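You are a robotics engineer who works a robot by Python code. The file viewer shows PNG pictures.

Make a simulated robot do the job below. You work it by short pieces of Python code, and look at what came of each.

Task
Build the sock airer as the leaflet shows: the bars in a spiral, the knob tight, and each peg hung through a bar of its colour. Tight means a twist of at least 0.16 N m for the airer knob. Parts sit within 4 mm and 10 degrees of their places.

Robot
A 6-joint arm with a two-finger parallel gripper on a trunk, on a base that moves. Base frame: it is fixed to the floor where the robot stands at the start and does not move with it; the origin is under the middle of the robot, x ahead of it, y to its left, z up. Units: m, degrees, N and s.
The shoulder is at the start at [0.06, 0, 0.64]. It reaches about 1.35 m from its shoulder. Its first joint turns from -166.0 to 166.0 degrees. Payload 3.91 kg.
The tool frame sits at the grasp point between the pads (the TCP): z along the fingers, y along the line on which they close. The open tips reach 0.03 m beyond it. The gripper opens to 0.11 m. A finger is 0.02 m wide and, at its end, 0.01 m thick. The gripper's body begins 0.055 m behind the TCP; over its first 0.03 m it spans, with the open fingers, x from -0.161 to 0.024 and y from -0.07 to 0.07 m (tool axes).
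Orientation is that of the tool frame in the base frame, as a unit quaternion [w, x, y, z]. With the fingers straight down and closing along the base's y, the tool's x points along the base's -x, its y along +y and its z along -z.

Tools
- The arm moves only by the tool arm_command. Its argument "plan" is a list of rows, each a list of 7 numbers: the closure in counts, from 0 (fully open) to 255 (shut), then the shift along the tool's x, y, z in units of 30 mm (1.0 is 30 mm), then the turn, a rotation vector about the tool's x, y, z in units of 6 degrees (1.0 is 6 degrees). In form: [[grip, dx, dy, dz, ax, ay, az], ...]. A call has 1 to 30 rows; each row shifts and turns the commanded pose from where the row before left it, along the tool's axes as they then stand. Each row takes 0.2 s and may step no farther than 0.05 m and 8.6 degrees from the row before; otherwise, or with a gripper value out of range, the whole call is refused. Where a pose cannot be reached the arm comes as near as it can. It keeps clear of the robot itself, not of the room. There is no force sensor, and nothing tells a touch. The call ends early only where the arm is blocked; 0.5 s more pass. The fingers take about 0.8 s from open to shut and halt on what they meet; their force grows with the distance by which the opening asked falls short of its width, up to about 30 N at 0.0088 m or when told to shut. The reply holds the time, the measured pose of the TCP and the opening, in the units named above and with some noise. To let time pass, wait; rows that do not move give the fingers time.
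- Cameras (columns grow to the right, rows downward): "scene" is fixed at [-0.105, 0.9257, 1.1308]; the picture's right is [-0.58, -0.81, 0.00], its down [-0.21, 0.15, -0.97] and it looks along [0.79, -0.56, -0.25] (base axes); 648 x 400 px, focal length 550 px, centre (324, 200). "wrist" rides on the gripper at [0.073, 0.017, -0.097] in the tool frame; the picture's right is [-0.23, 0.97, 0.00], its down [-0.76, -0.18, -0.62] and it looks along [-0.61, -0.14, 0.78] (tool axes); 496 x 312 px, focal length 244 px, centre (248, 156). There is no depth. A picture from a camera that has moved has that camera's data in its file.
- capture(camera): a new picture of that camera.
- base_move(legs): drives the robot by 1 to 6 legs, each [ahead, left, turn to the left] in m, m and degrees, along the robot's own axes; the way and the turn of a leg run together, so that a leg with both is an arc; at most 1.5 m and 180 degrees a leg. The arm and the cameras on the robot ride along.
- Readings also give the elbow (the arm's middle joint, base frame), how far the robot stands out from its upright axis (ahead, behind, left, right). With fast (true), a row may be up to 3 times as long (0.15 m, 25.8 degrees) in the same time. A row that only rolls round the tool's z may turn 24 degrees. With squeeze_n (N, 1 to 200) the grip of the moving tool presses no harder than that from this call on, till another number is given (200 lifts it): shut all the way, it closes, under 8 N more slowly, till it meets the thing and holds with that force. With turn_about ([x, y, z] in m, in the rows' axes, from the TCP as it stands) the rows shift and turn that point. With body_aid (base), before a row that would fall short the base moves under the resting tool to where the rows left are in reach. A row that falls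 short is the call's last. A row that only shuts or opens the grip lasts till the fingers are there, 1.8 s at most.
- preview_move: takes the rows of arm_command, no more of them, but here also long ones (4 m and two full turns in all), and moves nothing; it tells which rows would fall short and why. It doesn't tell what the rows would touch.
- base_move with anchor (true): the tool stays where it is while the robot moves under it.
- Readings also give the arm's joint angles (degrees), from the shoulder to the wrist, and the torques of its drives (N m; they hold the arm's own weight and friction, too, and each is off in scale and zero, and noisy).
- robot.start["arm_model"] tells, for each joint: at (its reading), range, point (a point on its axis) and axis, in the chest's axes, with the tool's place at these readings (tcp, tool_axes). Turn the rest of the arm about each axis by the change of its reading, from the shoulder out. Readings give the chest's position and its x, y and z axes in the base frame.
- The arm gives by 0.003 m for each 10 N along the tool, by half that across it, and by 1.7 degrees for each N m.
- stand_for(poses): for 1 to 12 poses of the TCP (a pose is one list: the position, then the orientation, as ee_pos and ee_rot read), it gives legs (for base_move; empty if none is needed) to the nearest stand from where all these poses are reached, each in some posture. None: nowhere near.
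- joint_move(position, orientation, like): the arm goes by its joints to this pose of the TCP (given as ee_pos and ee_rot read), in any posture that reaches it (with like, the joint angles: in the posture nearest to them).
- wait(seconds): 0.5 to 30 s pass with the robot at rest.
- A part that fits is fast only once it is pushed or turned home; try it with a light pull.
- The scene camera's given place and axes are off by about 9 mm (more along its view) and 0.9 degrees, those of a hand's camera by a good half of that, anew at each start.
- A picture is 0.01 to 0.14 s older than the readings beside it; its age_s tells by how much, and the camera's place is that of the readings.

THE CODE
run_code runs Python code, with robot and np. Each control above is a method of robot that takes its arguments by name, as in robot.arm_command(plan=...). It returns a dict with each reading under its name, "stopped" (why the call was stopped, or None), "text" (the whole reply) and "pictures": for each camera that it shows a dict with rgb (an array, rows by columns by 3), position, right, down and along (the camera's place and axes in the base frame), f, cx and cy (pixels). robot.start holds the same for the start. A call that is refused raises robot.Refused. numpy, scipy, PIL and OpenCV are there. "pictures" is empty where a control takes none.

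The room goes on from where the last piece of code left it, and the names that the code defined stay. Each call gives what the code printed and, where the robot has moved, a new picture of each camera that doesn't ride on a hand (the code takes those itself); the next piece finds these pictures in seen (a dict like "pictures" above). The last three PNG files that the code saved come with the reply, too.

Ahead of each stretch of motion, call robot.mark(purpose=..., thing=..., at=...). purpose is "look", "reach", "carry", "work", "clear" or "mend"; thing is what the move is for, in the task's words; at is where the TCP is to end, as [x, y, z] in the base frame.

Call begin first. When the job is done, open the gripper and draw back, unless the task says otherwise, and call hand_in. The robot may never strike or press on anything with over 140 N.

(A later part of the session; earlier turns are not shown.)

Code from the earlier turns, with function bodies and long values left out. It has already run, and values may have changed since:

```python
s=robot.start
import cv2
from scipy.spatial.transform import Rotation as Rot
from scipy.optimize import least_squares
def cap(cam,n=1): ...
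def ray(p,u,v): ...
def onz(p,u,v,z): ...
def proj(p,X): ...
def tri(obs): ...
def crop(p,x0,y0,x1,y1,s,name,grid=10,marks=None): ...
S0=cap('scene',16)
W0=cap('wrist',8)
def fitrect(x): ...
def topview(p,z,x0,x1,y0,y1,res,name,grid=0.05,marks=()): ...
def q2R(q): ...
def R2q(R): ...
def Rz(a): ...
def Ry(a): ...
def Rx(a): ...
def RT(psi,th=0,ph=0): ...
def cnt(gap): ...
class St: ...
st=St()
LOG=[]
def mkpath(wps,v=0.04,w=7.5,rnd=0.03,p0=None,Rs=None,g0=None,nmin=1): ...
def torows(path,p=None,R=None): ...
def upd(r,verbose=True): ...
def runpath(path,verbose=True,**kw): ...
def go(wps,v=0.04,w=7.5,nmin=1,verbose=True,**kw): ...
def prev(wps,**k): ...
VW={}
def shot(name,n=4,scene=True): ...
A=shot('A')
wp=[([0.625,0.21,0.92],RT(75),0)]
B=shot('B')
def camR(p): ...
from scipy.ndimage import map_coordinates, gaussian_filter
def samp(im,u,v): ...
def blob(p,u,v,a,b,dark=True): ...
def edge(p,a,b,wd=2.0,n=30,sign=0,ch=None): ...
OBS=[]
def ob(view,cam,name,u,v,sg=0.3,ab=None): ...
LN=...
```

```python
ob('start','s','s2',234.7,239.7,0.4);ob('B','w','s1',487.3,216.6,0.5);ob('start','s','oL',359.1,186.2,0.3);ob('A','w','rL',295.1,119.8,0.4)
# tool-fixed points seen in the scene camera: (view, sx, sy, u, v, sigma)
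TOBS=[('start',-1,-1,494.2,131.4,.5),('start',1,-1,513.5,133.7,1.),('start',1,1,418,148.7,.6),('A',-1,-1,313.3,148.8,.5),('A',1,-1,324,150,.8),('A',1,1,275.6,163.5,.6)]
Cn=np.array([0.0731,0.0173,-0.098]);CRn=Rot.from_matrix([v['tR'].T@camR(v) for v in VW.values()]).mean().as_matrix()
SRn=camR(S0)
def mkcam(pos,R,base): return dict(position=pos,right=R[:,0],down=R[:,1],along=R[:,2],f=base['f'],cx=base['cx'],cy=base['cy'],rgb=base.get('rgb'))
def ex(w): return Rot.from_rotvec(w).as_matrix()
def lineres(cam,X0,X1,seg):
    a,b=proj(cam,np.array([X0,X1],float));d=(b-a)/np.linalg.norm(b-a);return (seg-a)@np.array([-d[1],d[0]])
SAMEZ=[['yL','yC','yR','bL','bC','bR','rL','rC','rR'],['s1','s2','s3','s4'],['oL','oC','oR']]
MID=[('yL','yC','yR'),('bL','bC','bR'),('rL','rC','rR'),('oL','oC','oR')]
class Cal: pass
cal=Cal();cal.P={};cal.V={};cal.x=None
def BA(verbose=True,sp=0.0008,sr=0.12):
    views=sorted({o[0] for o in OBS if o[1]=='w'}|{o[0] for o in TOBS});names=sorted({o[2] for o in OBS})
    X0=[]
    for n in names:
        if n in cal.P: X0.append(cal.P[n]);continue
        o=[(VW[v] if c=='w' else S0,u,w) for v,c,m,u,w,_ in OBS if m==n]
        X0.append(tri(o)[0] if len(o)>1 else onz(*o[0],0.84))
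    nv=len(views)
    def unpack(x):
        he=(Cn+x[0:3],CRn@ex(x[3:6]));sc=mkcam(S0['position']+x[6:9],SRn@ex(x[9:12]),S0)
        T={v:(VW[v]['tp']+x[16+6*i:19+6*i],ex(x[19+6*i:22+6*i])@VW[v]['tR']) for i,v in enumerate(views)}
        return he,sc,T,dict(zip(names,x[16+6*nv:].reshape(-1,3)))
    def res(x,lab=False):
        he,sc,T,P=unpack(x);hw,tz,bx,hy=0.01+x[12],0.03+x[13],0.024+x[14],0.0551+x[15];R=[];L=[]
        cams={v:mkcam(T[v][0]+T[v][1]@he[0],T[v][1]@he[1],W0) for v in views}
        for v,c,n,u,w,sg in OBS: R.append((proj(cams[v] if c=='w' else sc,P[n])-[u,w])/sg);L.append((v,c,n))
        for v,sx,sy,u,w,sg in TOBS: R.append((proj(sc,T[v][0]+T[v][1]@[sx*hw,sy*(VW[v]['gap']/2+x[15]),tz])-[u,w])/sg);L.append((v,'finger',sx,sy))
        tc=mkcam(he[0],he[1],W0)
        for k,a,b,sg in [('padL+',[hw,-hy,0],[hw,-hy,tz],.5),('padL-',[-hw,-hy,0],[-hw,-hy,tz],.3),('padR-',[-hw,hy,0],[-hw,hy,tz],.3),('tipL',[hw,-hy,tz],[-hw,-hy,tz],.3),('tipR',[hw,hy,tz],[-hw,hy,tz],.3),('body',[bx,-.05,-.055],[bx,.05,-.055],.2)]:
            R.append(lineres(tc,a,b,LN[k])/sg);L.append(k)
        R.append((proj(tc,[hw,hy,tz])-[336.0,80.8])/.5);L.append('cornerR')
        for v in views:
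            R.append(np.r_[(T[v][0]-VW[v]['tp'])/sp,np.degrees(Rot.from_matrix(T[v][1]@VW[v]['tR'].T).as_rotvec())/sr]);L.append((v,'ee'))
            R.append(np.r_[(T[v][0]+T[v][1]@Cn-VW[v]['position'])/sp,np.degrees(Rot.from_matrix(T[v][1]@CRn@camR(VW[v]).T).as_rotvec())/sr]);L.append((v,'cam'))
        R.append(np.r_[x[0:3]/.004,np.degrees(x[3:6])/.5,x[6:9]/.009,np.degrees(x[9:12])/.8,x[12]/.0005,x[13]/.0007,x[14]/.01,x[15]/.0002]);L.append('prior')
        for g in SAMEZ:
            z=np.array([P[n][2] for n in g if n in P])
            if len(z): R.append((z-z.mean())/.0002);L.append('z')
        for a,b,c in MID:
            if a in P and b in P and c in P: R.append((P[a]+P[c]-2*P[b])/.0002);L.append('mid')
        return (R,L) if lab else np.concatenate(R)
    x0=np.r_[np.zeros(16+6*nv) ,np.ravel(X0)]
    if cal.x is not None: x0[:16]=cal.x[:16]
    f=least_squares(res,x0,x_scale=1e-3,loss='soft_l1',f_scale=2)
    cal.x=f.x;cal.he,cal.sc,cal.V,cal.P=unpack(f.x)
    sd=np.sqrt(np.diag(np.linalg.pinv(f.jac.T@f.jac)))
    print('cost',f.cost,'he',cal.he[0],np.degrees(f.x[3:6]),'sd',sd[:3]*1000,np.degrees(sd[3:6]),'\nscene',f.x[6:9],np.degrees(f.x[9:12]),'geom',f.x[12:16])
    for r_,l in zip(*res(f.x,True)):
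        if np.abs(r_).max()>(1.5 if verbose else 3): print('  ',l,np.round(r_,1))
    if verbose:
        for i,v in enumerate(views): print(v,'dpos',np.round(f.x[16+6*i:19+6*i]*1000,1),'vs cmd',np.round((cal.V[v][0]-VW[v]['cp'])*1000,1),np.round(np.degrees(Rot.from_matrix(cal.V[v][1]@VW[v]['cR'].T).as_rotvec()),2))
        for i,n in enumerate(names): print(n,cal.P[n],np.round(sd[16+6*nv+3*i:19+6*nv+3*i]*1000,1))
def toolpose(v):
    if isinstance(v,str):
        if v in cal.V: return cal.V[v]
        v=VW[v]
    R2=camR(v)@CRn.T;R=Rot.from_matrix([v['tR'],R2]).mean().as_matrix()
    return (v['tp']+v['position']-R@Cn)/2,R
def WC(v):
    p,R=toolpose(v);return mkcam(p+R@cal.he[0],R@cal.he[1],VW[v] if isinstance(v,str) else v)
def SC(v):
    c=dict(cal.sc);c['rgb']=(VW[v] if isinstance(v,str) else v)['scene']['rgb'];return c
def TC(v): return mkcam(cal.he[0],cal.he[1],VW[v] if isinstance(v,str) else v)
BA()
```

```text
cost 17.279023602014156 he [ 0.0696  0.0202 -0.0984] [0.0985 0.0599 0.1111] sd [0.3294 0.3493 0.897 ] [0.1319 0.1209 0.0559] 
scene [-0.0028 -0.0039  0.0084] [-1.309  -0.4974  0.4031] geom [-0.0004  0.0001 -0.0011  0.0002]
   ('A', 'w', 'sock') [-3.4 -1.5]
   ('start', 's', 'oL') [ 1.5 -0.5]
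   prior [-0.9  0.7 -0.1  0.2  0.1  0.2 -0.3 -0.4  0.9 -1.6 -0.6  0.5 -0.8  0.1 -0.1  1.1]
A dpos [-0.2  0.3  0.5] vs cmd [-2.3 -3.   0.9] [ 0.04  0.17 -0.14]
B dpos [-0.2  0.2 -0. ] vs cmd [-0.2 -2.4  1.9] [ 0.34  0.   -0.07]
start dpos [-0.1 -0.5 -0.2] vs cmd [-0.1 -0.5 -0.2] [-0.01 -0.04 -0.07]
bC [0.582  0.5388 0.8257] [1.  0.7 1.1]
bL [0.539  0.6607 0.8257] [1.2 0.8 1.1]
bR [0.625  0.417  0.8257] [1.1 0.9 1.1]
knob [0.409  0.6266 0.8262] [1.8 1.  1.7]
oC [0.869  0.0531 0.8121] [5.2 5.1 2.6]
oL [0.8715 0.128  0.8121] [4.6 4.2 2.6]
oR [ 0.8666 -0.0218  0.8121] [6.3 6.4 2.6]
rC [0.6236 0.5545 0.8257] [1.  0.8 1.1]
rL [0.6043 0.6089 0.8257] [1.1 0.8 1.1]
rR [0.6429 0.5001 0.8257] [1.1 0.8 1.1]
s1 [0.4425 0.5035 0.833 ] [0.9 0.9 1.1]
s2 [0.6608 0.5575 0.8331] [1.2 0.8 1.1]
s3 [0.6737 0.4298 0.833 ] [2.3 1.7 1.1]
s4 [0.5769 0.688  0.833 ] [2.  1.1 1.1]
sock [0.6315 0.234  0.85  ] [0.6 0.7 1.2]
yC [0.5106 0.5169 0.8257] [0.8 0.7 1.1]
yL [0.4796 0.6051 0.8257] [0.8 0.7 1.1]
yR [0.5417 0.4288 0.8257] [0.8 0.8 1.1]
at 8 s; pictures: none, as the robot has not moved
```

```python
OBS[:]=[o for o in OBS if o[:3]!=('A','w','sock')];BA(False)
def hexfit(cam,C,r0=0.0065,plot=None,dark=True):
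    """radial edge search in plane z=C[2]; fits hexagon -> centre, across flats, flat normal azimuth"""
    C=np.array(C,float);im=cam['rgb'].max(-1)
    an=np.radians(np.arange(0,360,3));rr=np.linspace(r0*0.6,r0*1.4,60)
    P=C+np.stack([np.cos(an)[:,None]*rr,np.sin(an)[:,None]*rr,0*an[:,None]*rr],-1);uv=proj(cam,P)
    I=samp(im,uv[...,0],uv[...,1]);g=np.gradient(I,axis=1)*(1 if dark else -1);r=rr[np.argmax(g,1)]
    xy=np.stack([r*np.cos(an),r*np.sin(an)],-1)
    def f(x):
        n=np.radians(x[3]+60*np.arange(6));return (np.max((xy-x[:2])@np.array([np.cos(n),np.sin(n)]),1)-x[2])*1000
    best=min((least_squares(f,[0,0,r0,a],loss='soft_l1',f_scale=0.2) for a in (0,20,40)),key=lambda q:q.cost)
    return C[:2]+best.x[:2],2*best.x[2],best.x[3]%60,np.std(best.fun)
print('sock',hexfit(WC('B'),cal.P['sock'],0.006))
for n in('yC','bC','rC'): print(n,hexfit(WC('A'),cal.P[n],0.006))
for c in 'ybro':
    d=cal.P[c+'L']-cal.P[c+'R'];print(c,np.linalg.norm(d)/2,np.degrees(np.arctan2(d[1],d[0])))
cA,cB,cS=WC('A'),WC('B'),SC('start')
print('low end',tri([(cS,277,213),(cA,160.3,190.8)]))
print('tip',tri([(cS,343,187.4),(cA,42,208.3),(cB,45.7,163.3)]))
print('shoulder',tri([(cB,57.5,168.3),(cA,45.5,207.7)]))
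crop(A,20,175,170,225,10,'w0.png',grid=5)
crop(S0,268,178,352,222,16,'tray.png',grid=5)
topview(cA,0.8257,0.42,0.78,0.36,0.74,0.0004,'top.png',grid=0.02);
```

```text
cost 10.862889976218947 he [ 0.0696  0.02   -0.0983] [0.0897 0.1181 0.1039] sd [0.321  0.3475 0.881 ] [0.1315 0.1205 0.0559] 
scene [-0.0035 -0.0037  0.0084] [-1.2821 -0.53    0.3896] geom [-0.0004  0.0001 -0.001   0.0002]
sock (array([0.6313, 0.2338]), np.float64(0.012440740173848688), np.float64(49.86202046315896), np.float64(0.12106499286533642))
yC (array([0.511 , 0.5172]), np.float64(0.012041867240954315), np.float64(47.9620524055691), np.float64(0.25504964943986924))
bC (array([0.5823, 0.539 ]), np.float64(0.012150300805078708), np.float64(50.625102830855816), np.float64(0.20126266471861318))
rC (array([0.6238, 0.555 ]), np.float64(0.011914975804360468), np.float64(48.677372894508295), np.float64(0.24775141917662577))
y 0.0934279540915301 109.43404565626376
b 0.1292564525249197 109.48017345030487
r 0.057731252107132223 109.57826701185569
o 0.0752902003417963 88.22276742713738
low end (array([0.773 , 0.4131, 0.824 ]), [array([-0.3, -0.1]), array([-0.2, -0.2])])
tip (array([0.8517, 0.1923, 0.8233]), [array([0.2, 0.1]), array([0. , 0.4]), array([ 0.4, -0.2])])
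shoulder (array([0.8449, 0.2021, 0.8255]), [array([-0.,  0.]), array([ 0., -0.])])
at 8 s; pictures: w0.png, tray.png, top.png
```

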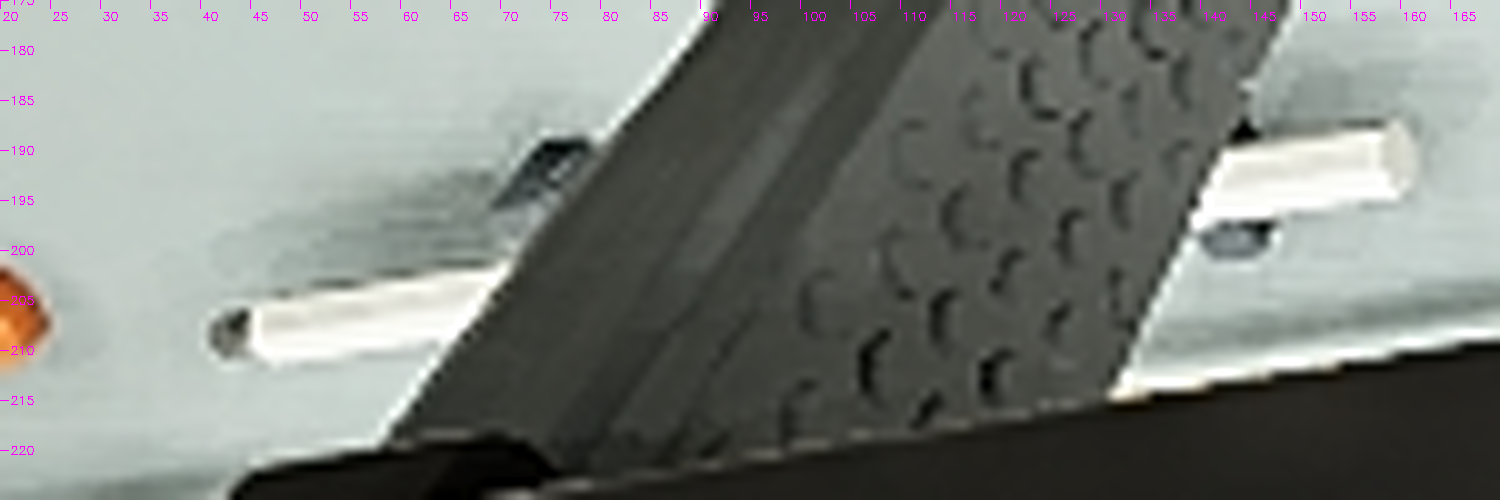

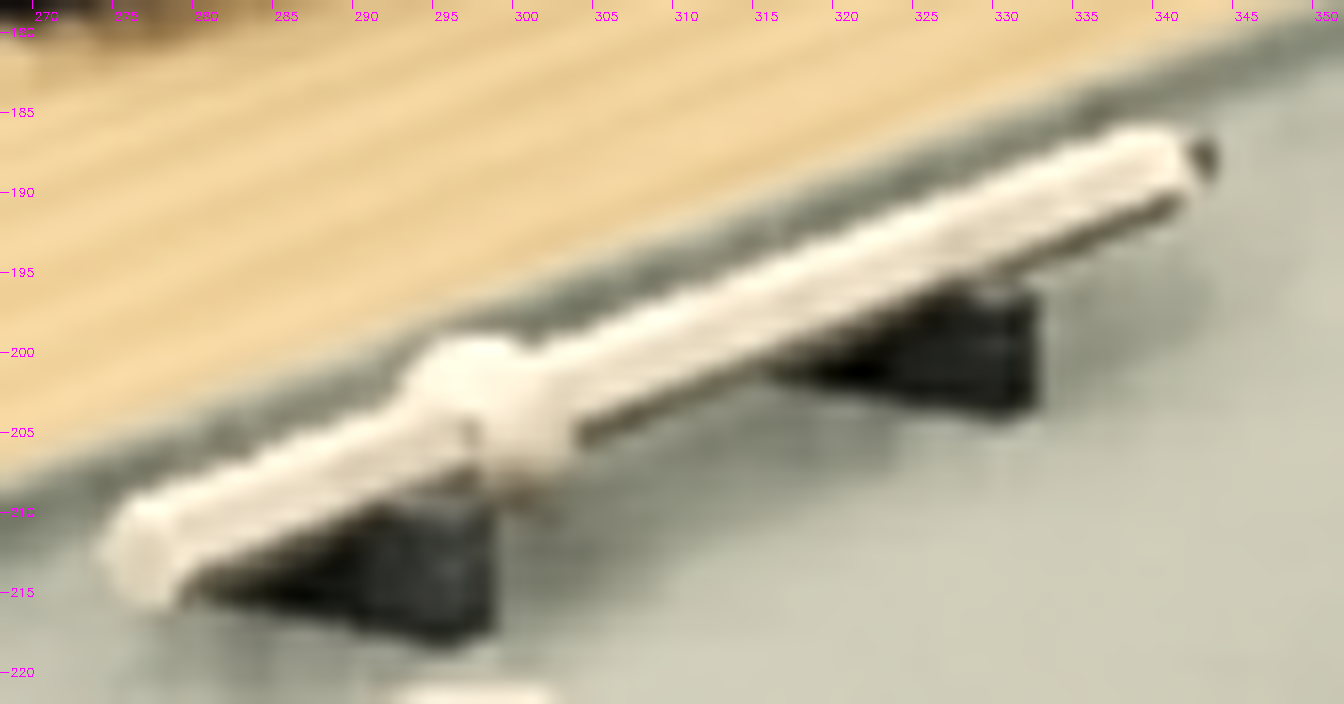

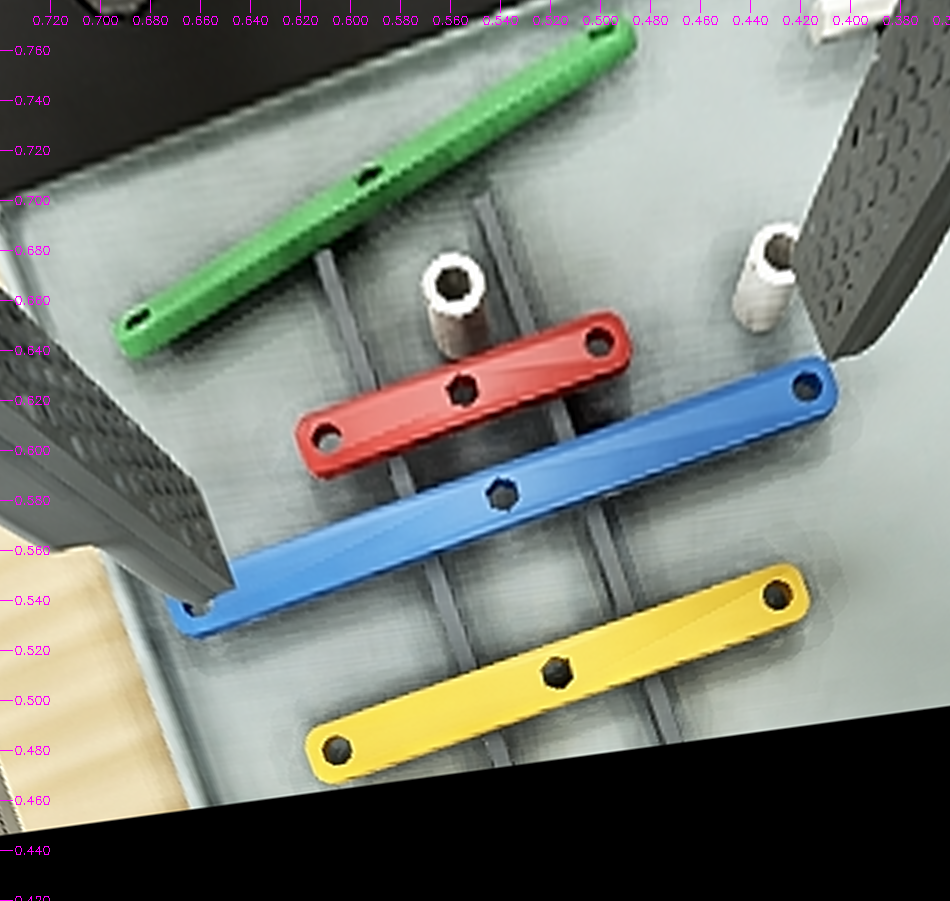

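```python
def az(a): return np.array([np.cos(np.radians(a)),np.sin(np.radians(a)),0])
UP=np.array([0,0,1.]);FLOOR=0.803
E0=np.array([0.773,0.4131,0.824]);ud=az(109.55)
for nm,px in(('supR',(330.5,196.3)),('supL',(296,209.3)),('collar',(299,204))):
    X=onz(cS,*px,0.820 if nm!='collar' else 0.824);print(nm,(E0-X)@ud,(X-E0)@az(19.5))
TH=38;G=E0-0.122*ud;Rg=RT(109.55,TH)
SOCK=np.r_[0.6313,0.2338,0.850]
Ri=RT(79.5,TH-90)
pre=G-Rg@[0,0,0.018+0.06]
ins=SOCK+[0,0,0.122+0.01]-Ri@[0,0,0.018]
print(pre,ins)
rows=torows([(pre,Rg,0),(G-Rg@[0,0,.018],Rg,0),(G+[0,0,.15],RT(100,0),0),(ins,Ri,0),(ins-[0,0,.05],Ri,0)])
r=robot.preview_move(plan=rows);print(r)
```

```text
supR 0.1671966420841072 -0.010902167218528309
supL 0.049791628015325315 -0.008120797034094211
collar 0.07210726677568108 0.0014497123818184429
[0.8299 0.2529 0.8855] [0.6339 0.2477 0.9931]
{'stopped': None, 'text': 'every row is in reach', 'every row is in reach': '', 'pictures': {}}
at 8 s; pictures: scene
```

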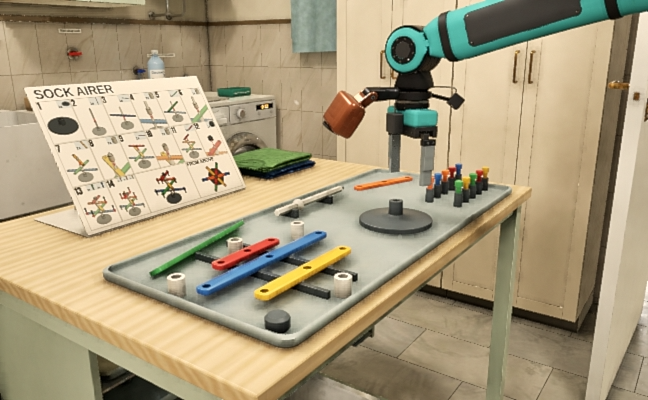

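```python
pre=G-Rg@[0,0,0.018+0.045]
robot.mark(purpose='reach',thing='airer rod',at=list(G-Rg@[0,0,0.018]))
r=go([((st.p+pre)/2+[0,0,0.02],RT(92,19),cnt(0.07)),(pre,Rg,cnt(0.04))])
C_=shot('C');cC=WC('C')
ax=np.array([E0-t*ud for t in (0,0.03,0.06,0.09,0.122,0.15)])
crop(C_,120,0,380,220,5,'w0.png',grid=10,marks=proj(cC,ax))
crop(C_['scene'],230,90,420,230,8,'tray.png')
```

```text
t 10.4 pos [0.8243 0.2596 0.8745] err mm [-2.5 -2.   0.9] deg [ 0.18  0.07 -0.16] gap 0.0403 stop None 
   q [-10.0, 23.4, 0.0, 84.4, 37.9, 81.4, -108.6] tau [-0.17, -50.17, -0.85, -20.65, 1.05, 0.52, 0.12]
at 10 s; pictures: scene, w0.png, tray.png
```

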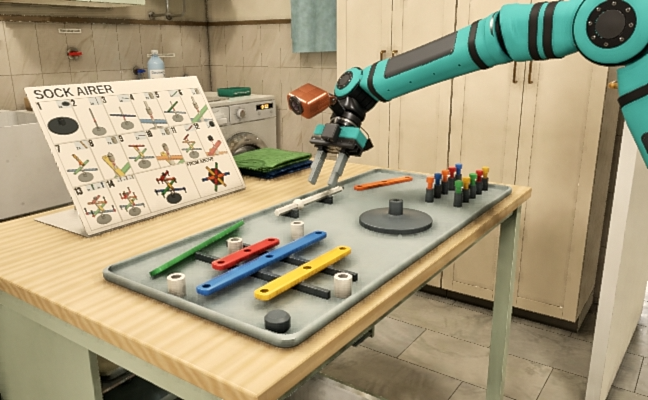

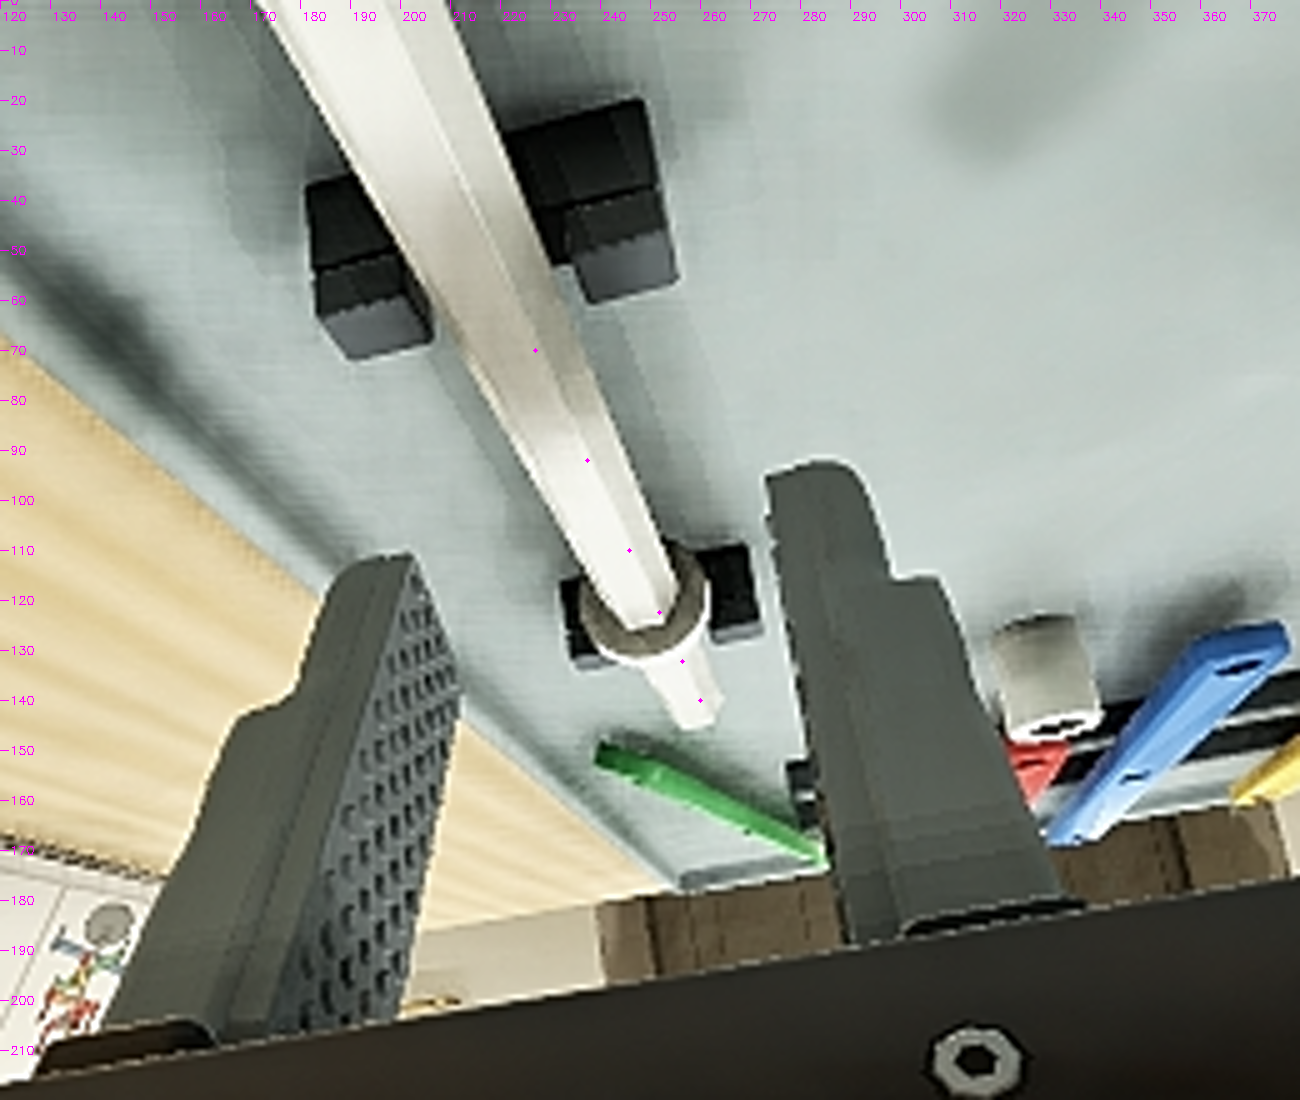

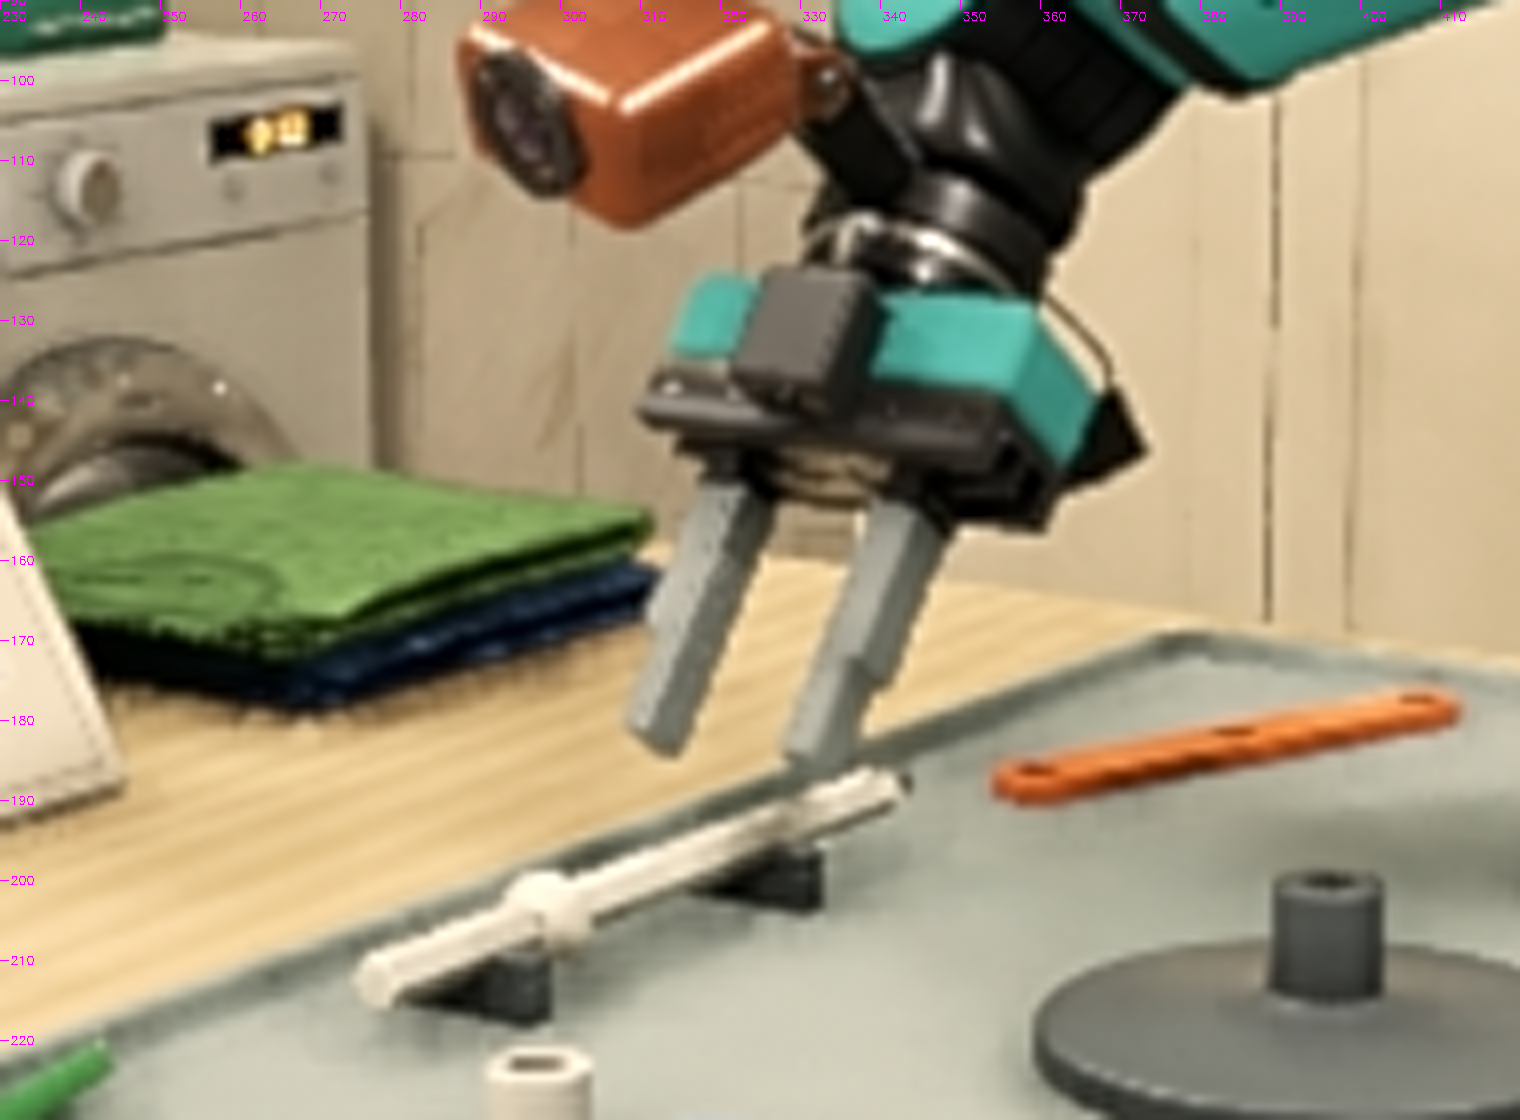

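```python
C_['rgb']=cap('wrist',16)['rgb'];cC=WC('C')
eL=edge(C_,(172,2),(237,114),3,60);eR=edge(C_,(209.5,2),(252,108),3,60);eM=edge(C_,(200,10),(228,68),2.5,40)
print(eL,eR,eM)
def ang_of(seg,cam,t=None):
    out=[]
    for u,v in seg:
        d=ray(cam,u,v);out.append(np.degrees(np.arctan2(d@az(19.55),-d[2])))
    return out
print(ang_of(eL,cC),ang_of(eR,cC),ang_of(eM,cC),(cC['position']-E0)@az(19.55),cC['position'][2]-0.824)
im=C_['rgb'];crop(np.clip((im-170)*3,0,255),165,0,280,155,8,'w0.png',grid=10)
crop(C_,228,100,280,155,18,'tray.png',grid=5)
crop(np.clip((S0['rgb']-150)*2.5,0,255),270,195,310,222,30,'top.png',grid=5)
```

```text
[[172.3708   1.7848]
 [237.023  113.9866]] [[209.6773   1.9289]
 [251.9598 108.0161]] [[201.011    9.5119]
 [227.8768  68.0595]]
[np.float64(20.287161209040498), np.float64(20.45758539902598)] [np.float64(11.756687225098892), np.float64(11.897323897010958)] [np.float64(14.666698938514196), np.float64(14.677894138276086)] -0.023509752387247614 0.08593754994600822
at 10 s; pictures: w0.png, tray.png, top.png
```

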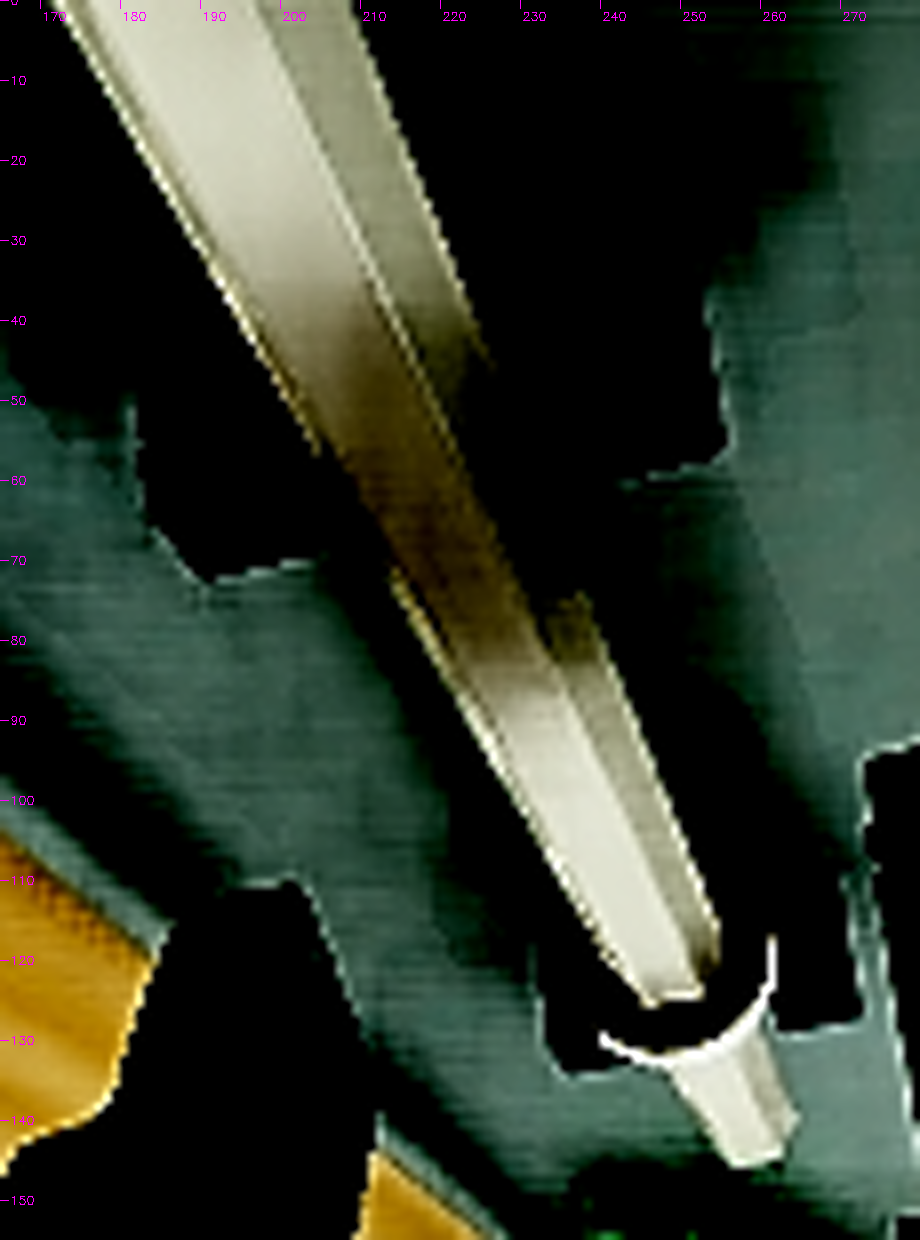

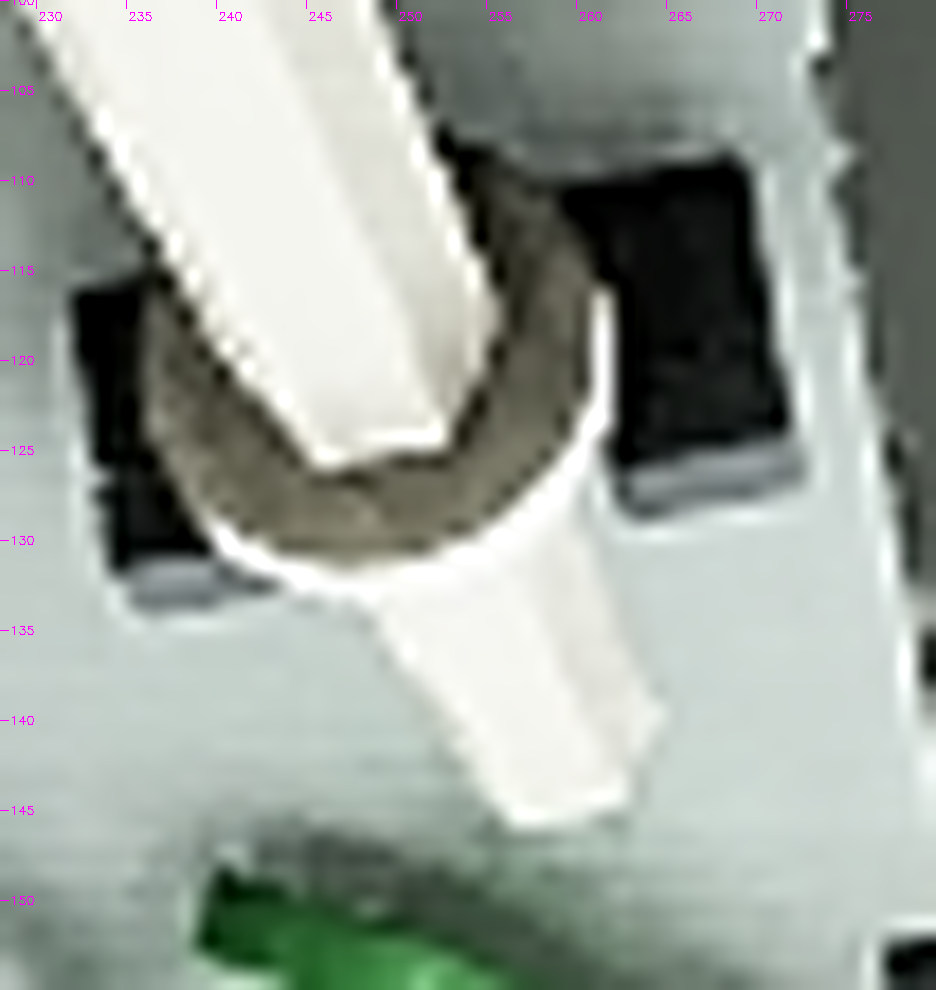

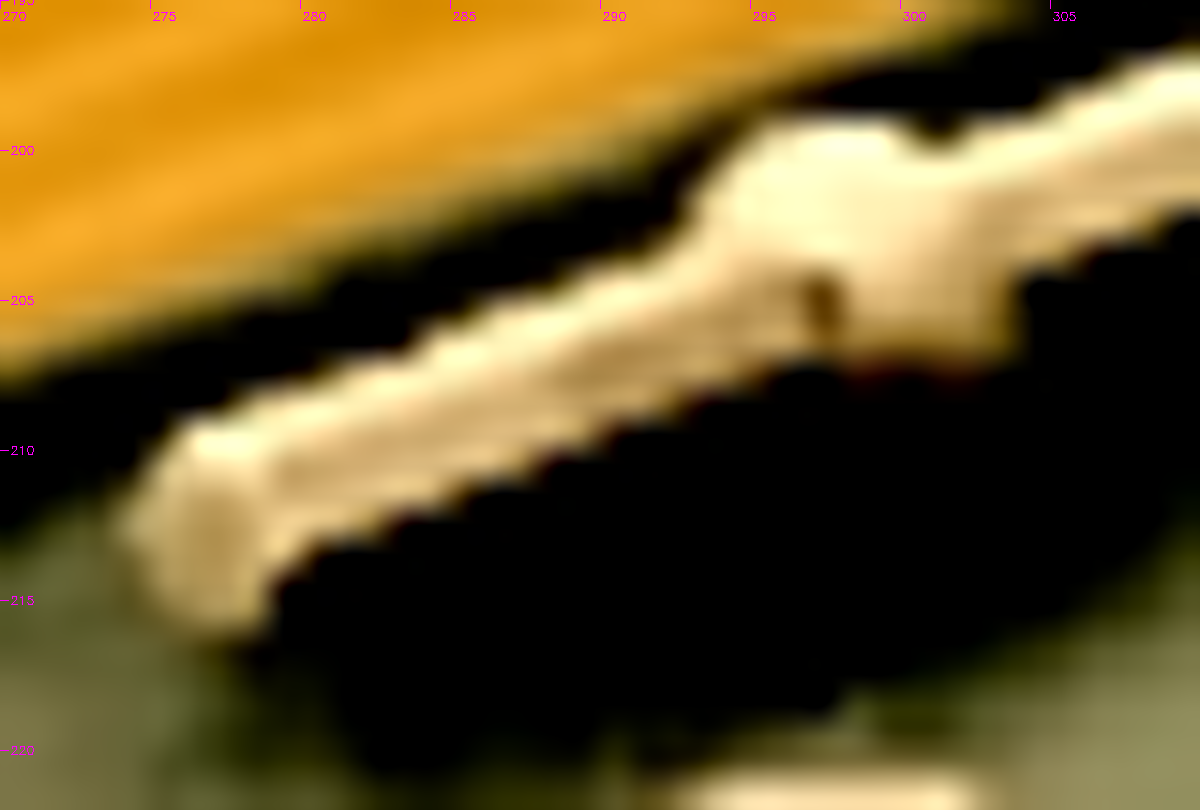

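```python
def setoff(v):
    p,R=toolpose(v);w=VW[v];st.dp=p-w['cp'];st.dR=R@w['cR'].T
def cmd(p,R,g=None,v=None):
    o=(np.array(p)-st.dp,st.dR.T@R,g);return o if v is None else o+(v,)
setoff('C');print(st.dp)
E0=E0+0.0014*az(19.55);G=E0-0.122*ud
robot.mark(purpose='reach',thing='airer rod',at=list(G-Rg@[0,0,0.018]))
go([cmd(G-Rg@[0,0,0.018],Rg,cnt(0.032))],v=0.02)
r=runpath([(st.p,st.R,255)])
D_=shot('D',8)
crop(D_,100,0,380,220,5,'w0.png',grid=10)
crop(D_['scene'],250,120,400,230,8,'tray.png')
```

```text
[-0.003  -0.0011  0.0019]
t 12.0 pos [0.8218 0.2887 0.8387] err mm [-0.1 -0.5  2.4] deg [-0.05  0.17 -0.16] gap 0.0325 stop None 
   q [-11.9, 24.7, 0.0, 86.5, 38.6, 77.9, -109.1] tau [0.81, -50.04, -0.65, -20.74, 0.99, 0.75, 0.08]
t 12.5 pos [0.8221 0.2886 0.839 ] err mm [ 0.2 -0.6  2.7] deg [ 0.09  0.24 -0.32] gap 0.0124 stop None 
   q [-11.9, 24.7, 0.0, 86.4, 38.5, 78.0, -109.0] tau [0.65, -51.17, -0.55, -22.24, 1.02, 0.47, 0.14]
at 13 s; pictures: scene, w0.png, tray.png
```

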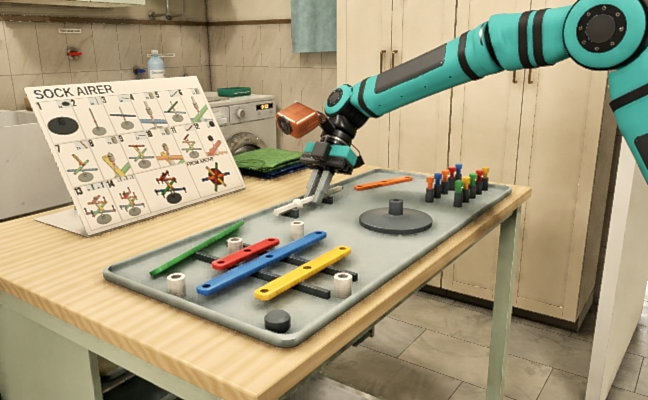

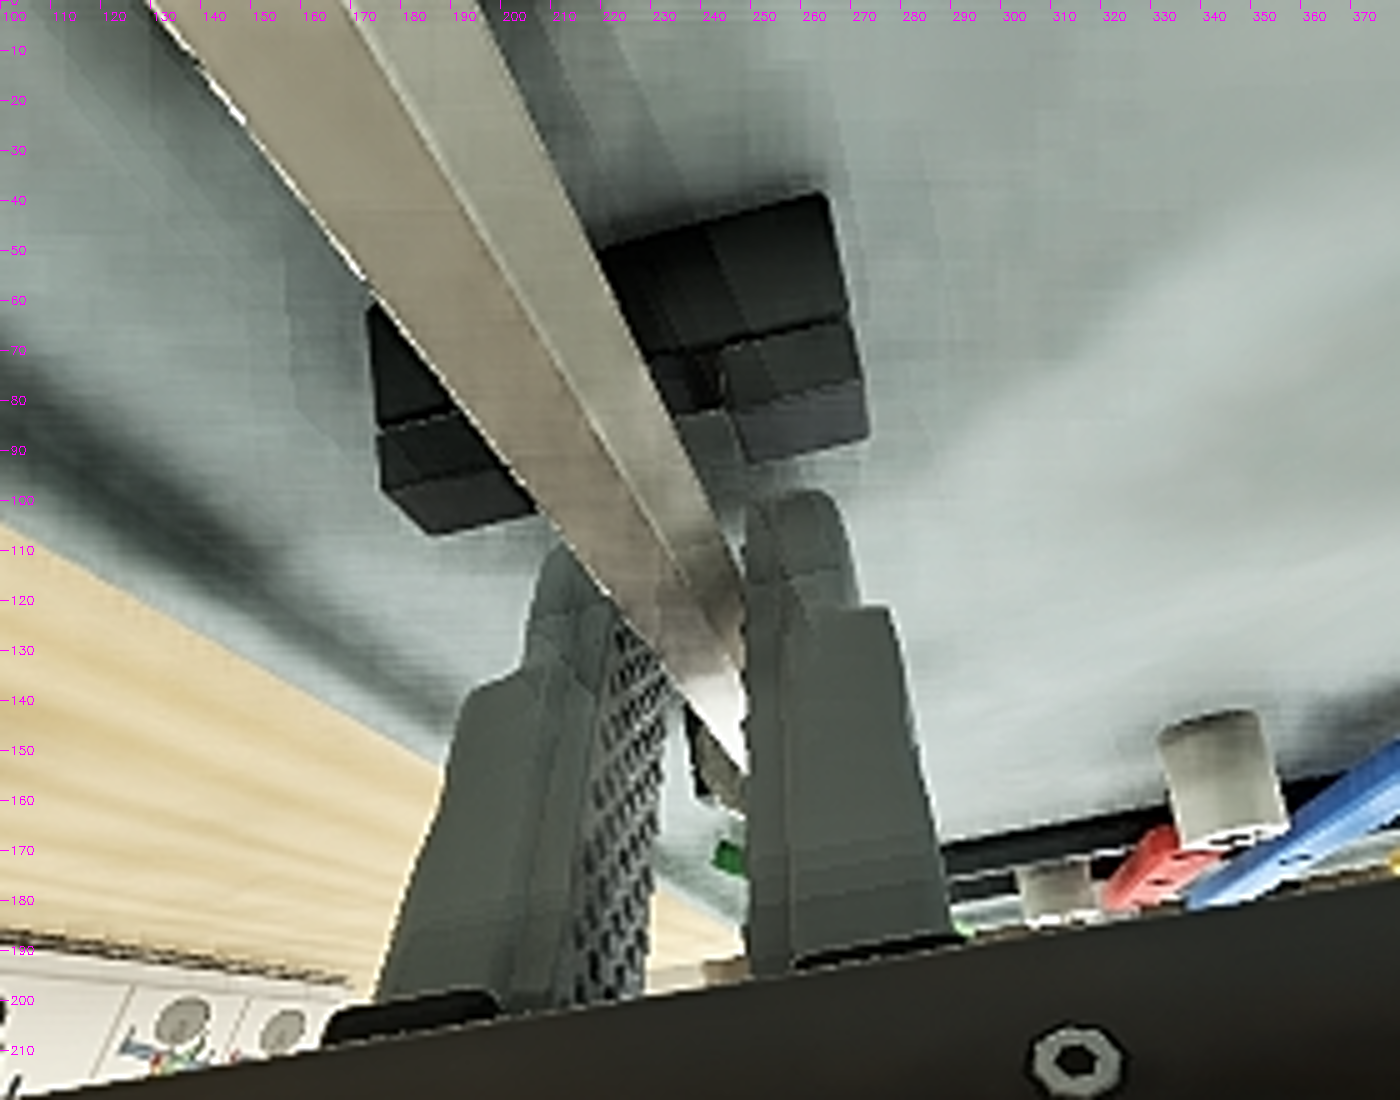

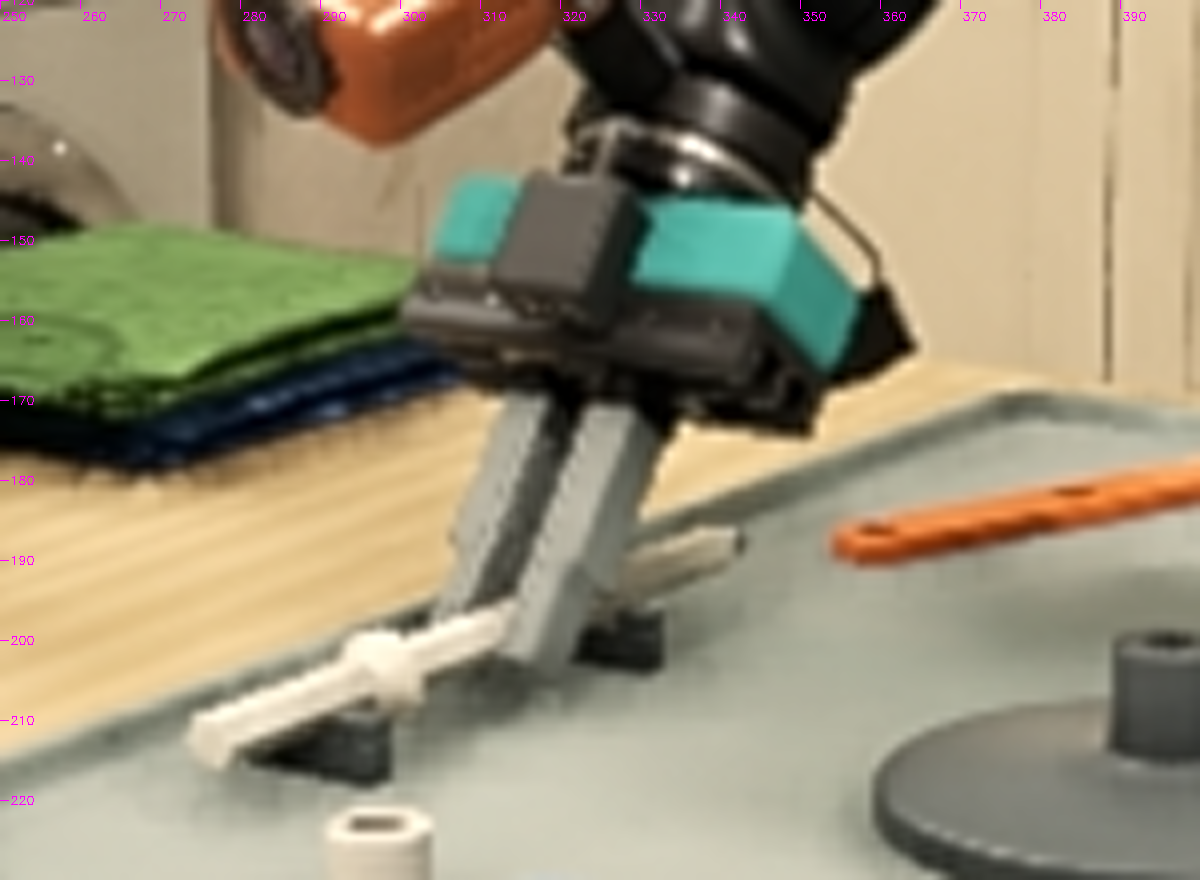

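```python
pD,RD_=toolpose('D');print(pD,G-Rg@[0,0,.018])
rodE=RD_.T@(E0-pD);rodU=RD_.T@(-ud);print(rodE,rodU);rodE[1]=0;rodU[1]=0;rodU/=np.linalg.norm(rodU)
def rodedges(v):
    w=VW[v];return edge(w,(131,3),(218,116),3,60),edge(w,(197,3),(243,103),3,60),edge(w,(170,3),(228,101),3,60)
print(rodedges('D'))
thr=np.degrees(np.arctan2(-rodU[2],rodU[0]));print(thr)
Ri=RT(109.5,thr-90);print(Ri@rodU)
tgt=SOCK+[0,0,0.012]-Ri@rodE
robot.mark(purpose='carry',thing='airer rod',at=list(SOCK+[0,0,-0.03]-Ri@rodE))
st.dp=np.array([-0.001,-0.0015,0.0015])
wp=[(st.p+[0,0,0.035],None,255,0.025),cmd([0.73,0.27,0.985],RT(109.5,-10)),cmd(tgt+[0,0,0.015],Ri),cmd(tgt,Ri,None,0.015)]
prev(wp,w=6.5)
r=go(wp,w=6.5)
E_=shot('E',8)
print(rodedges('E'))
crop(E_,100,0,380,220,5,'w0.png',grid=10)
crop(E_['scene'],300,60,460,240,7,'tray.png')
```

```text
[0.822  0.2887 0.8394] [0.8189 0.2882 0.8382]
[-0.0958  0.0034  0.0945] [ 0.7879 -0.0028 -0.6158]
(array([[131.205 ,   2.8422],
       [218.4166, 115.6792]]), array([[196.7874,   3.0978],
       [242.9451, 103.0253]]), array([[170.1123,   2.9335],
       [227.8963, 101.0614]]))
38.01070702666932
[-0.  0.  1.]
18 every row is in reach
t 16.5 pos [0.6257 0.2484 0.9977] err mm [-1.5 -1.4  3.6] deg [ 0.2  -0.05  0.24] gap 0.0124 stop None 
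   q [-38.1, 5.7, 0.0, 99.5, -48.6, 94.3, -66.6] tau [1.08, -33.35, -0.97, -22.1, -0.92, 0.48, 0.08]
(array([[132.2173,   2.0628],
       [219.0515, 115.1905]]), array([[195.6555,   3.6185],
       [242.9333, 103.0307]]), array([[170.024 ,   2.9858],
       [227.8211, 101.1059]]))
at 17 s; pictures: scene, w0.png, tray.png
```

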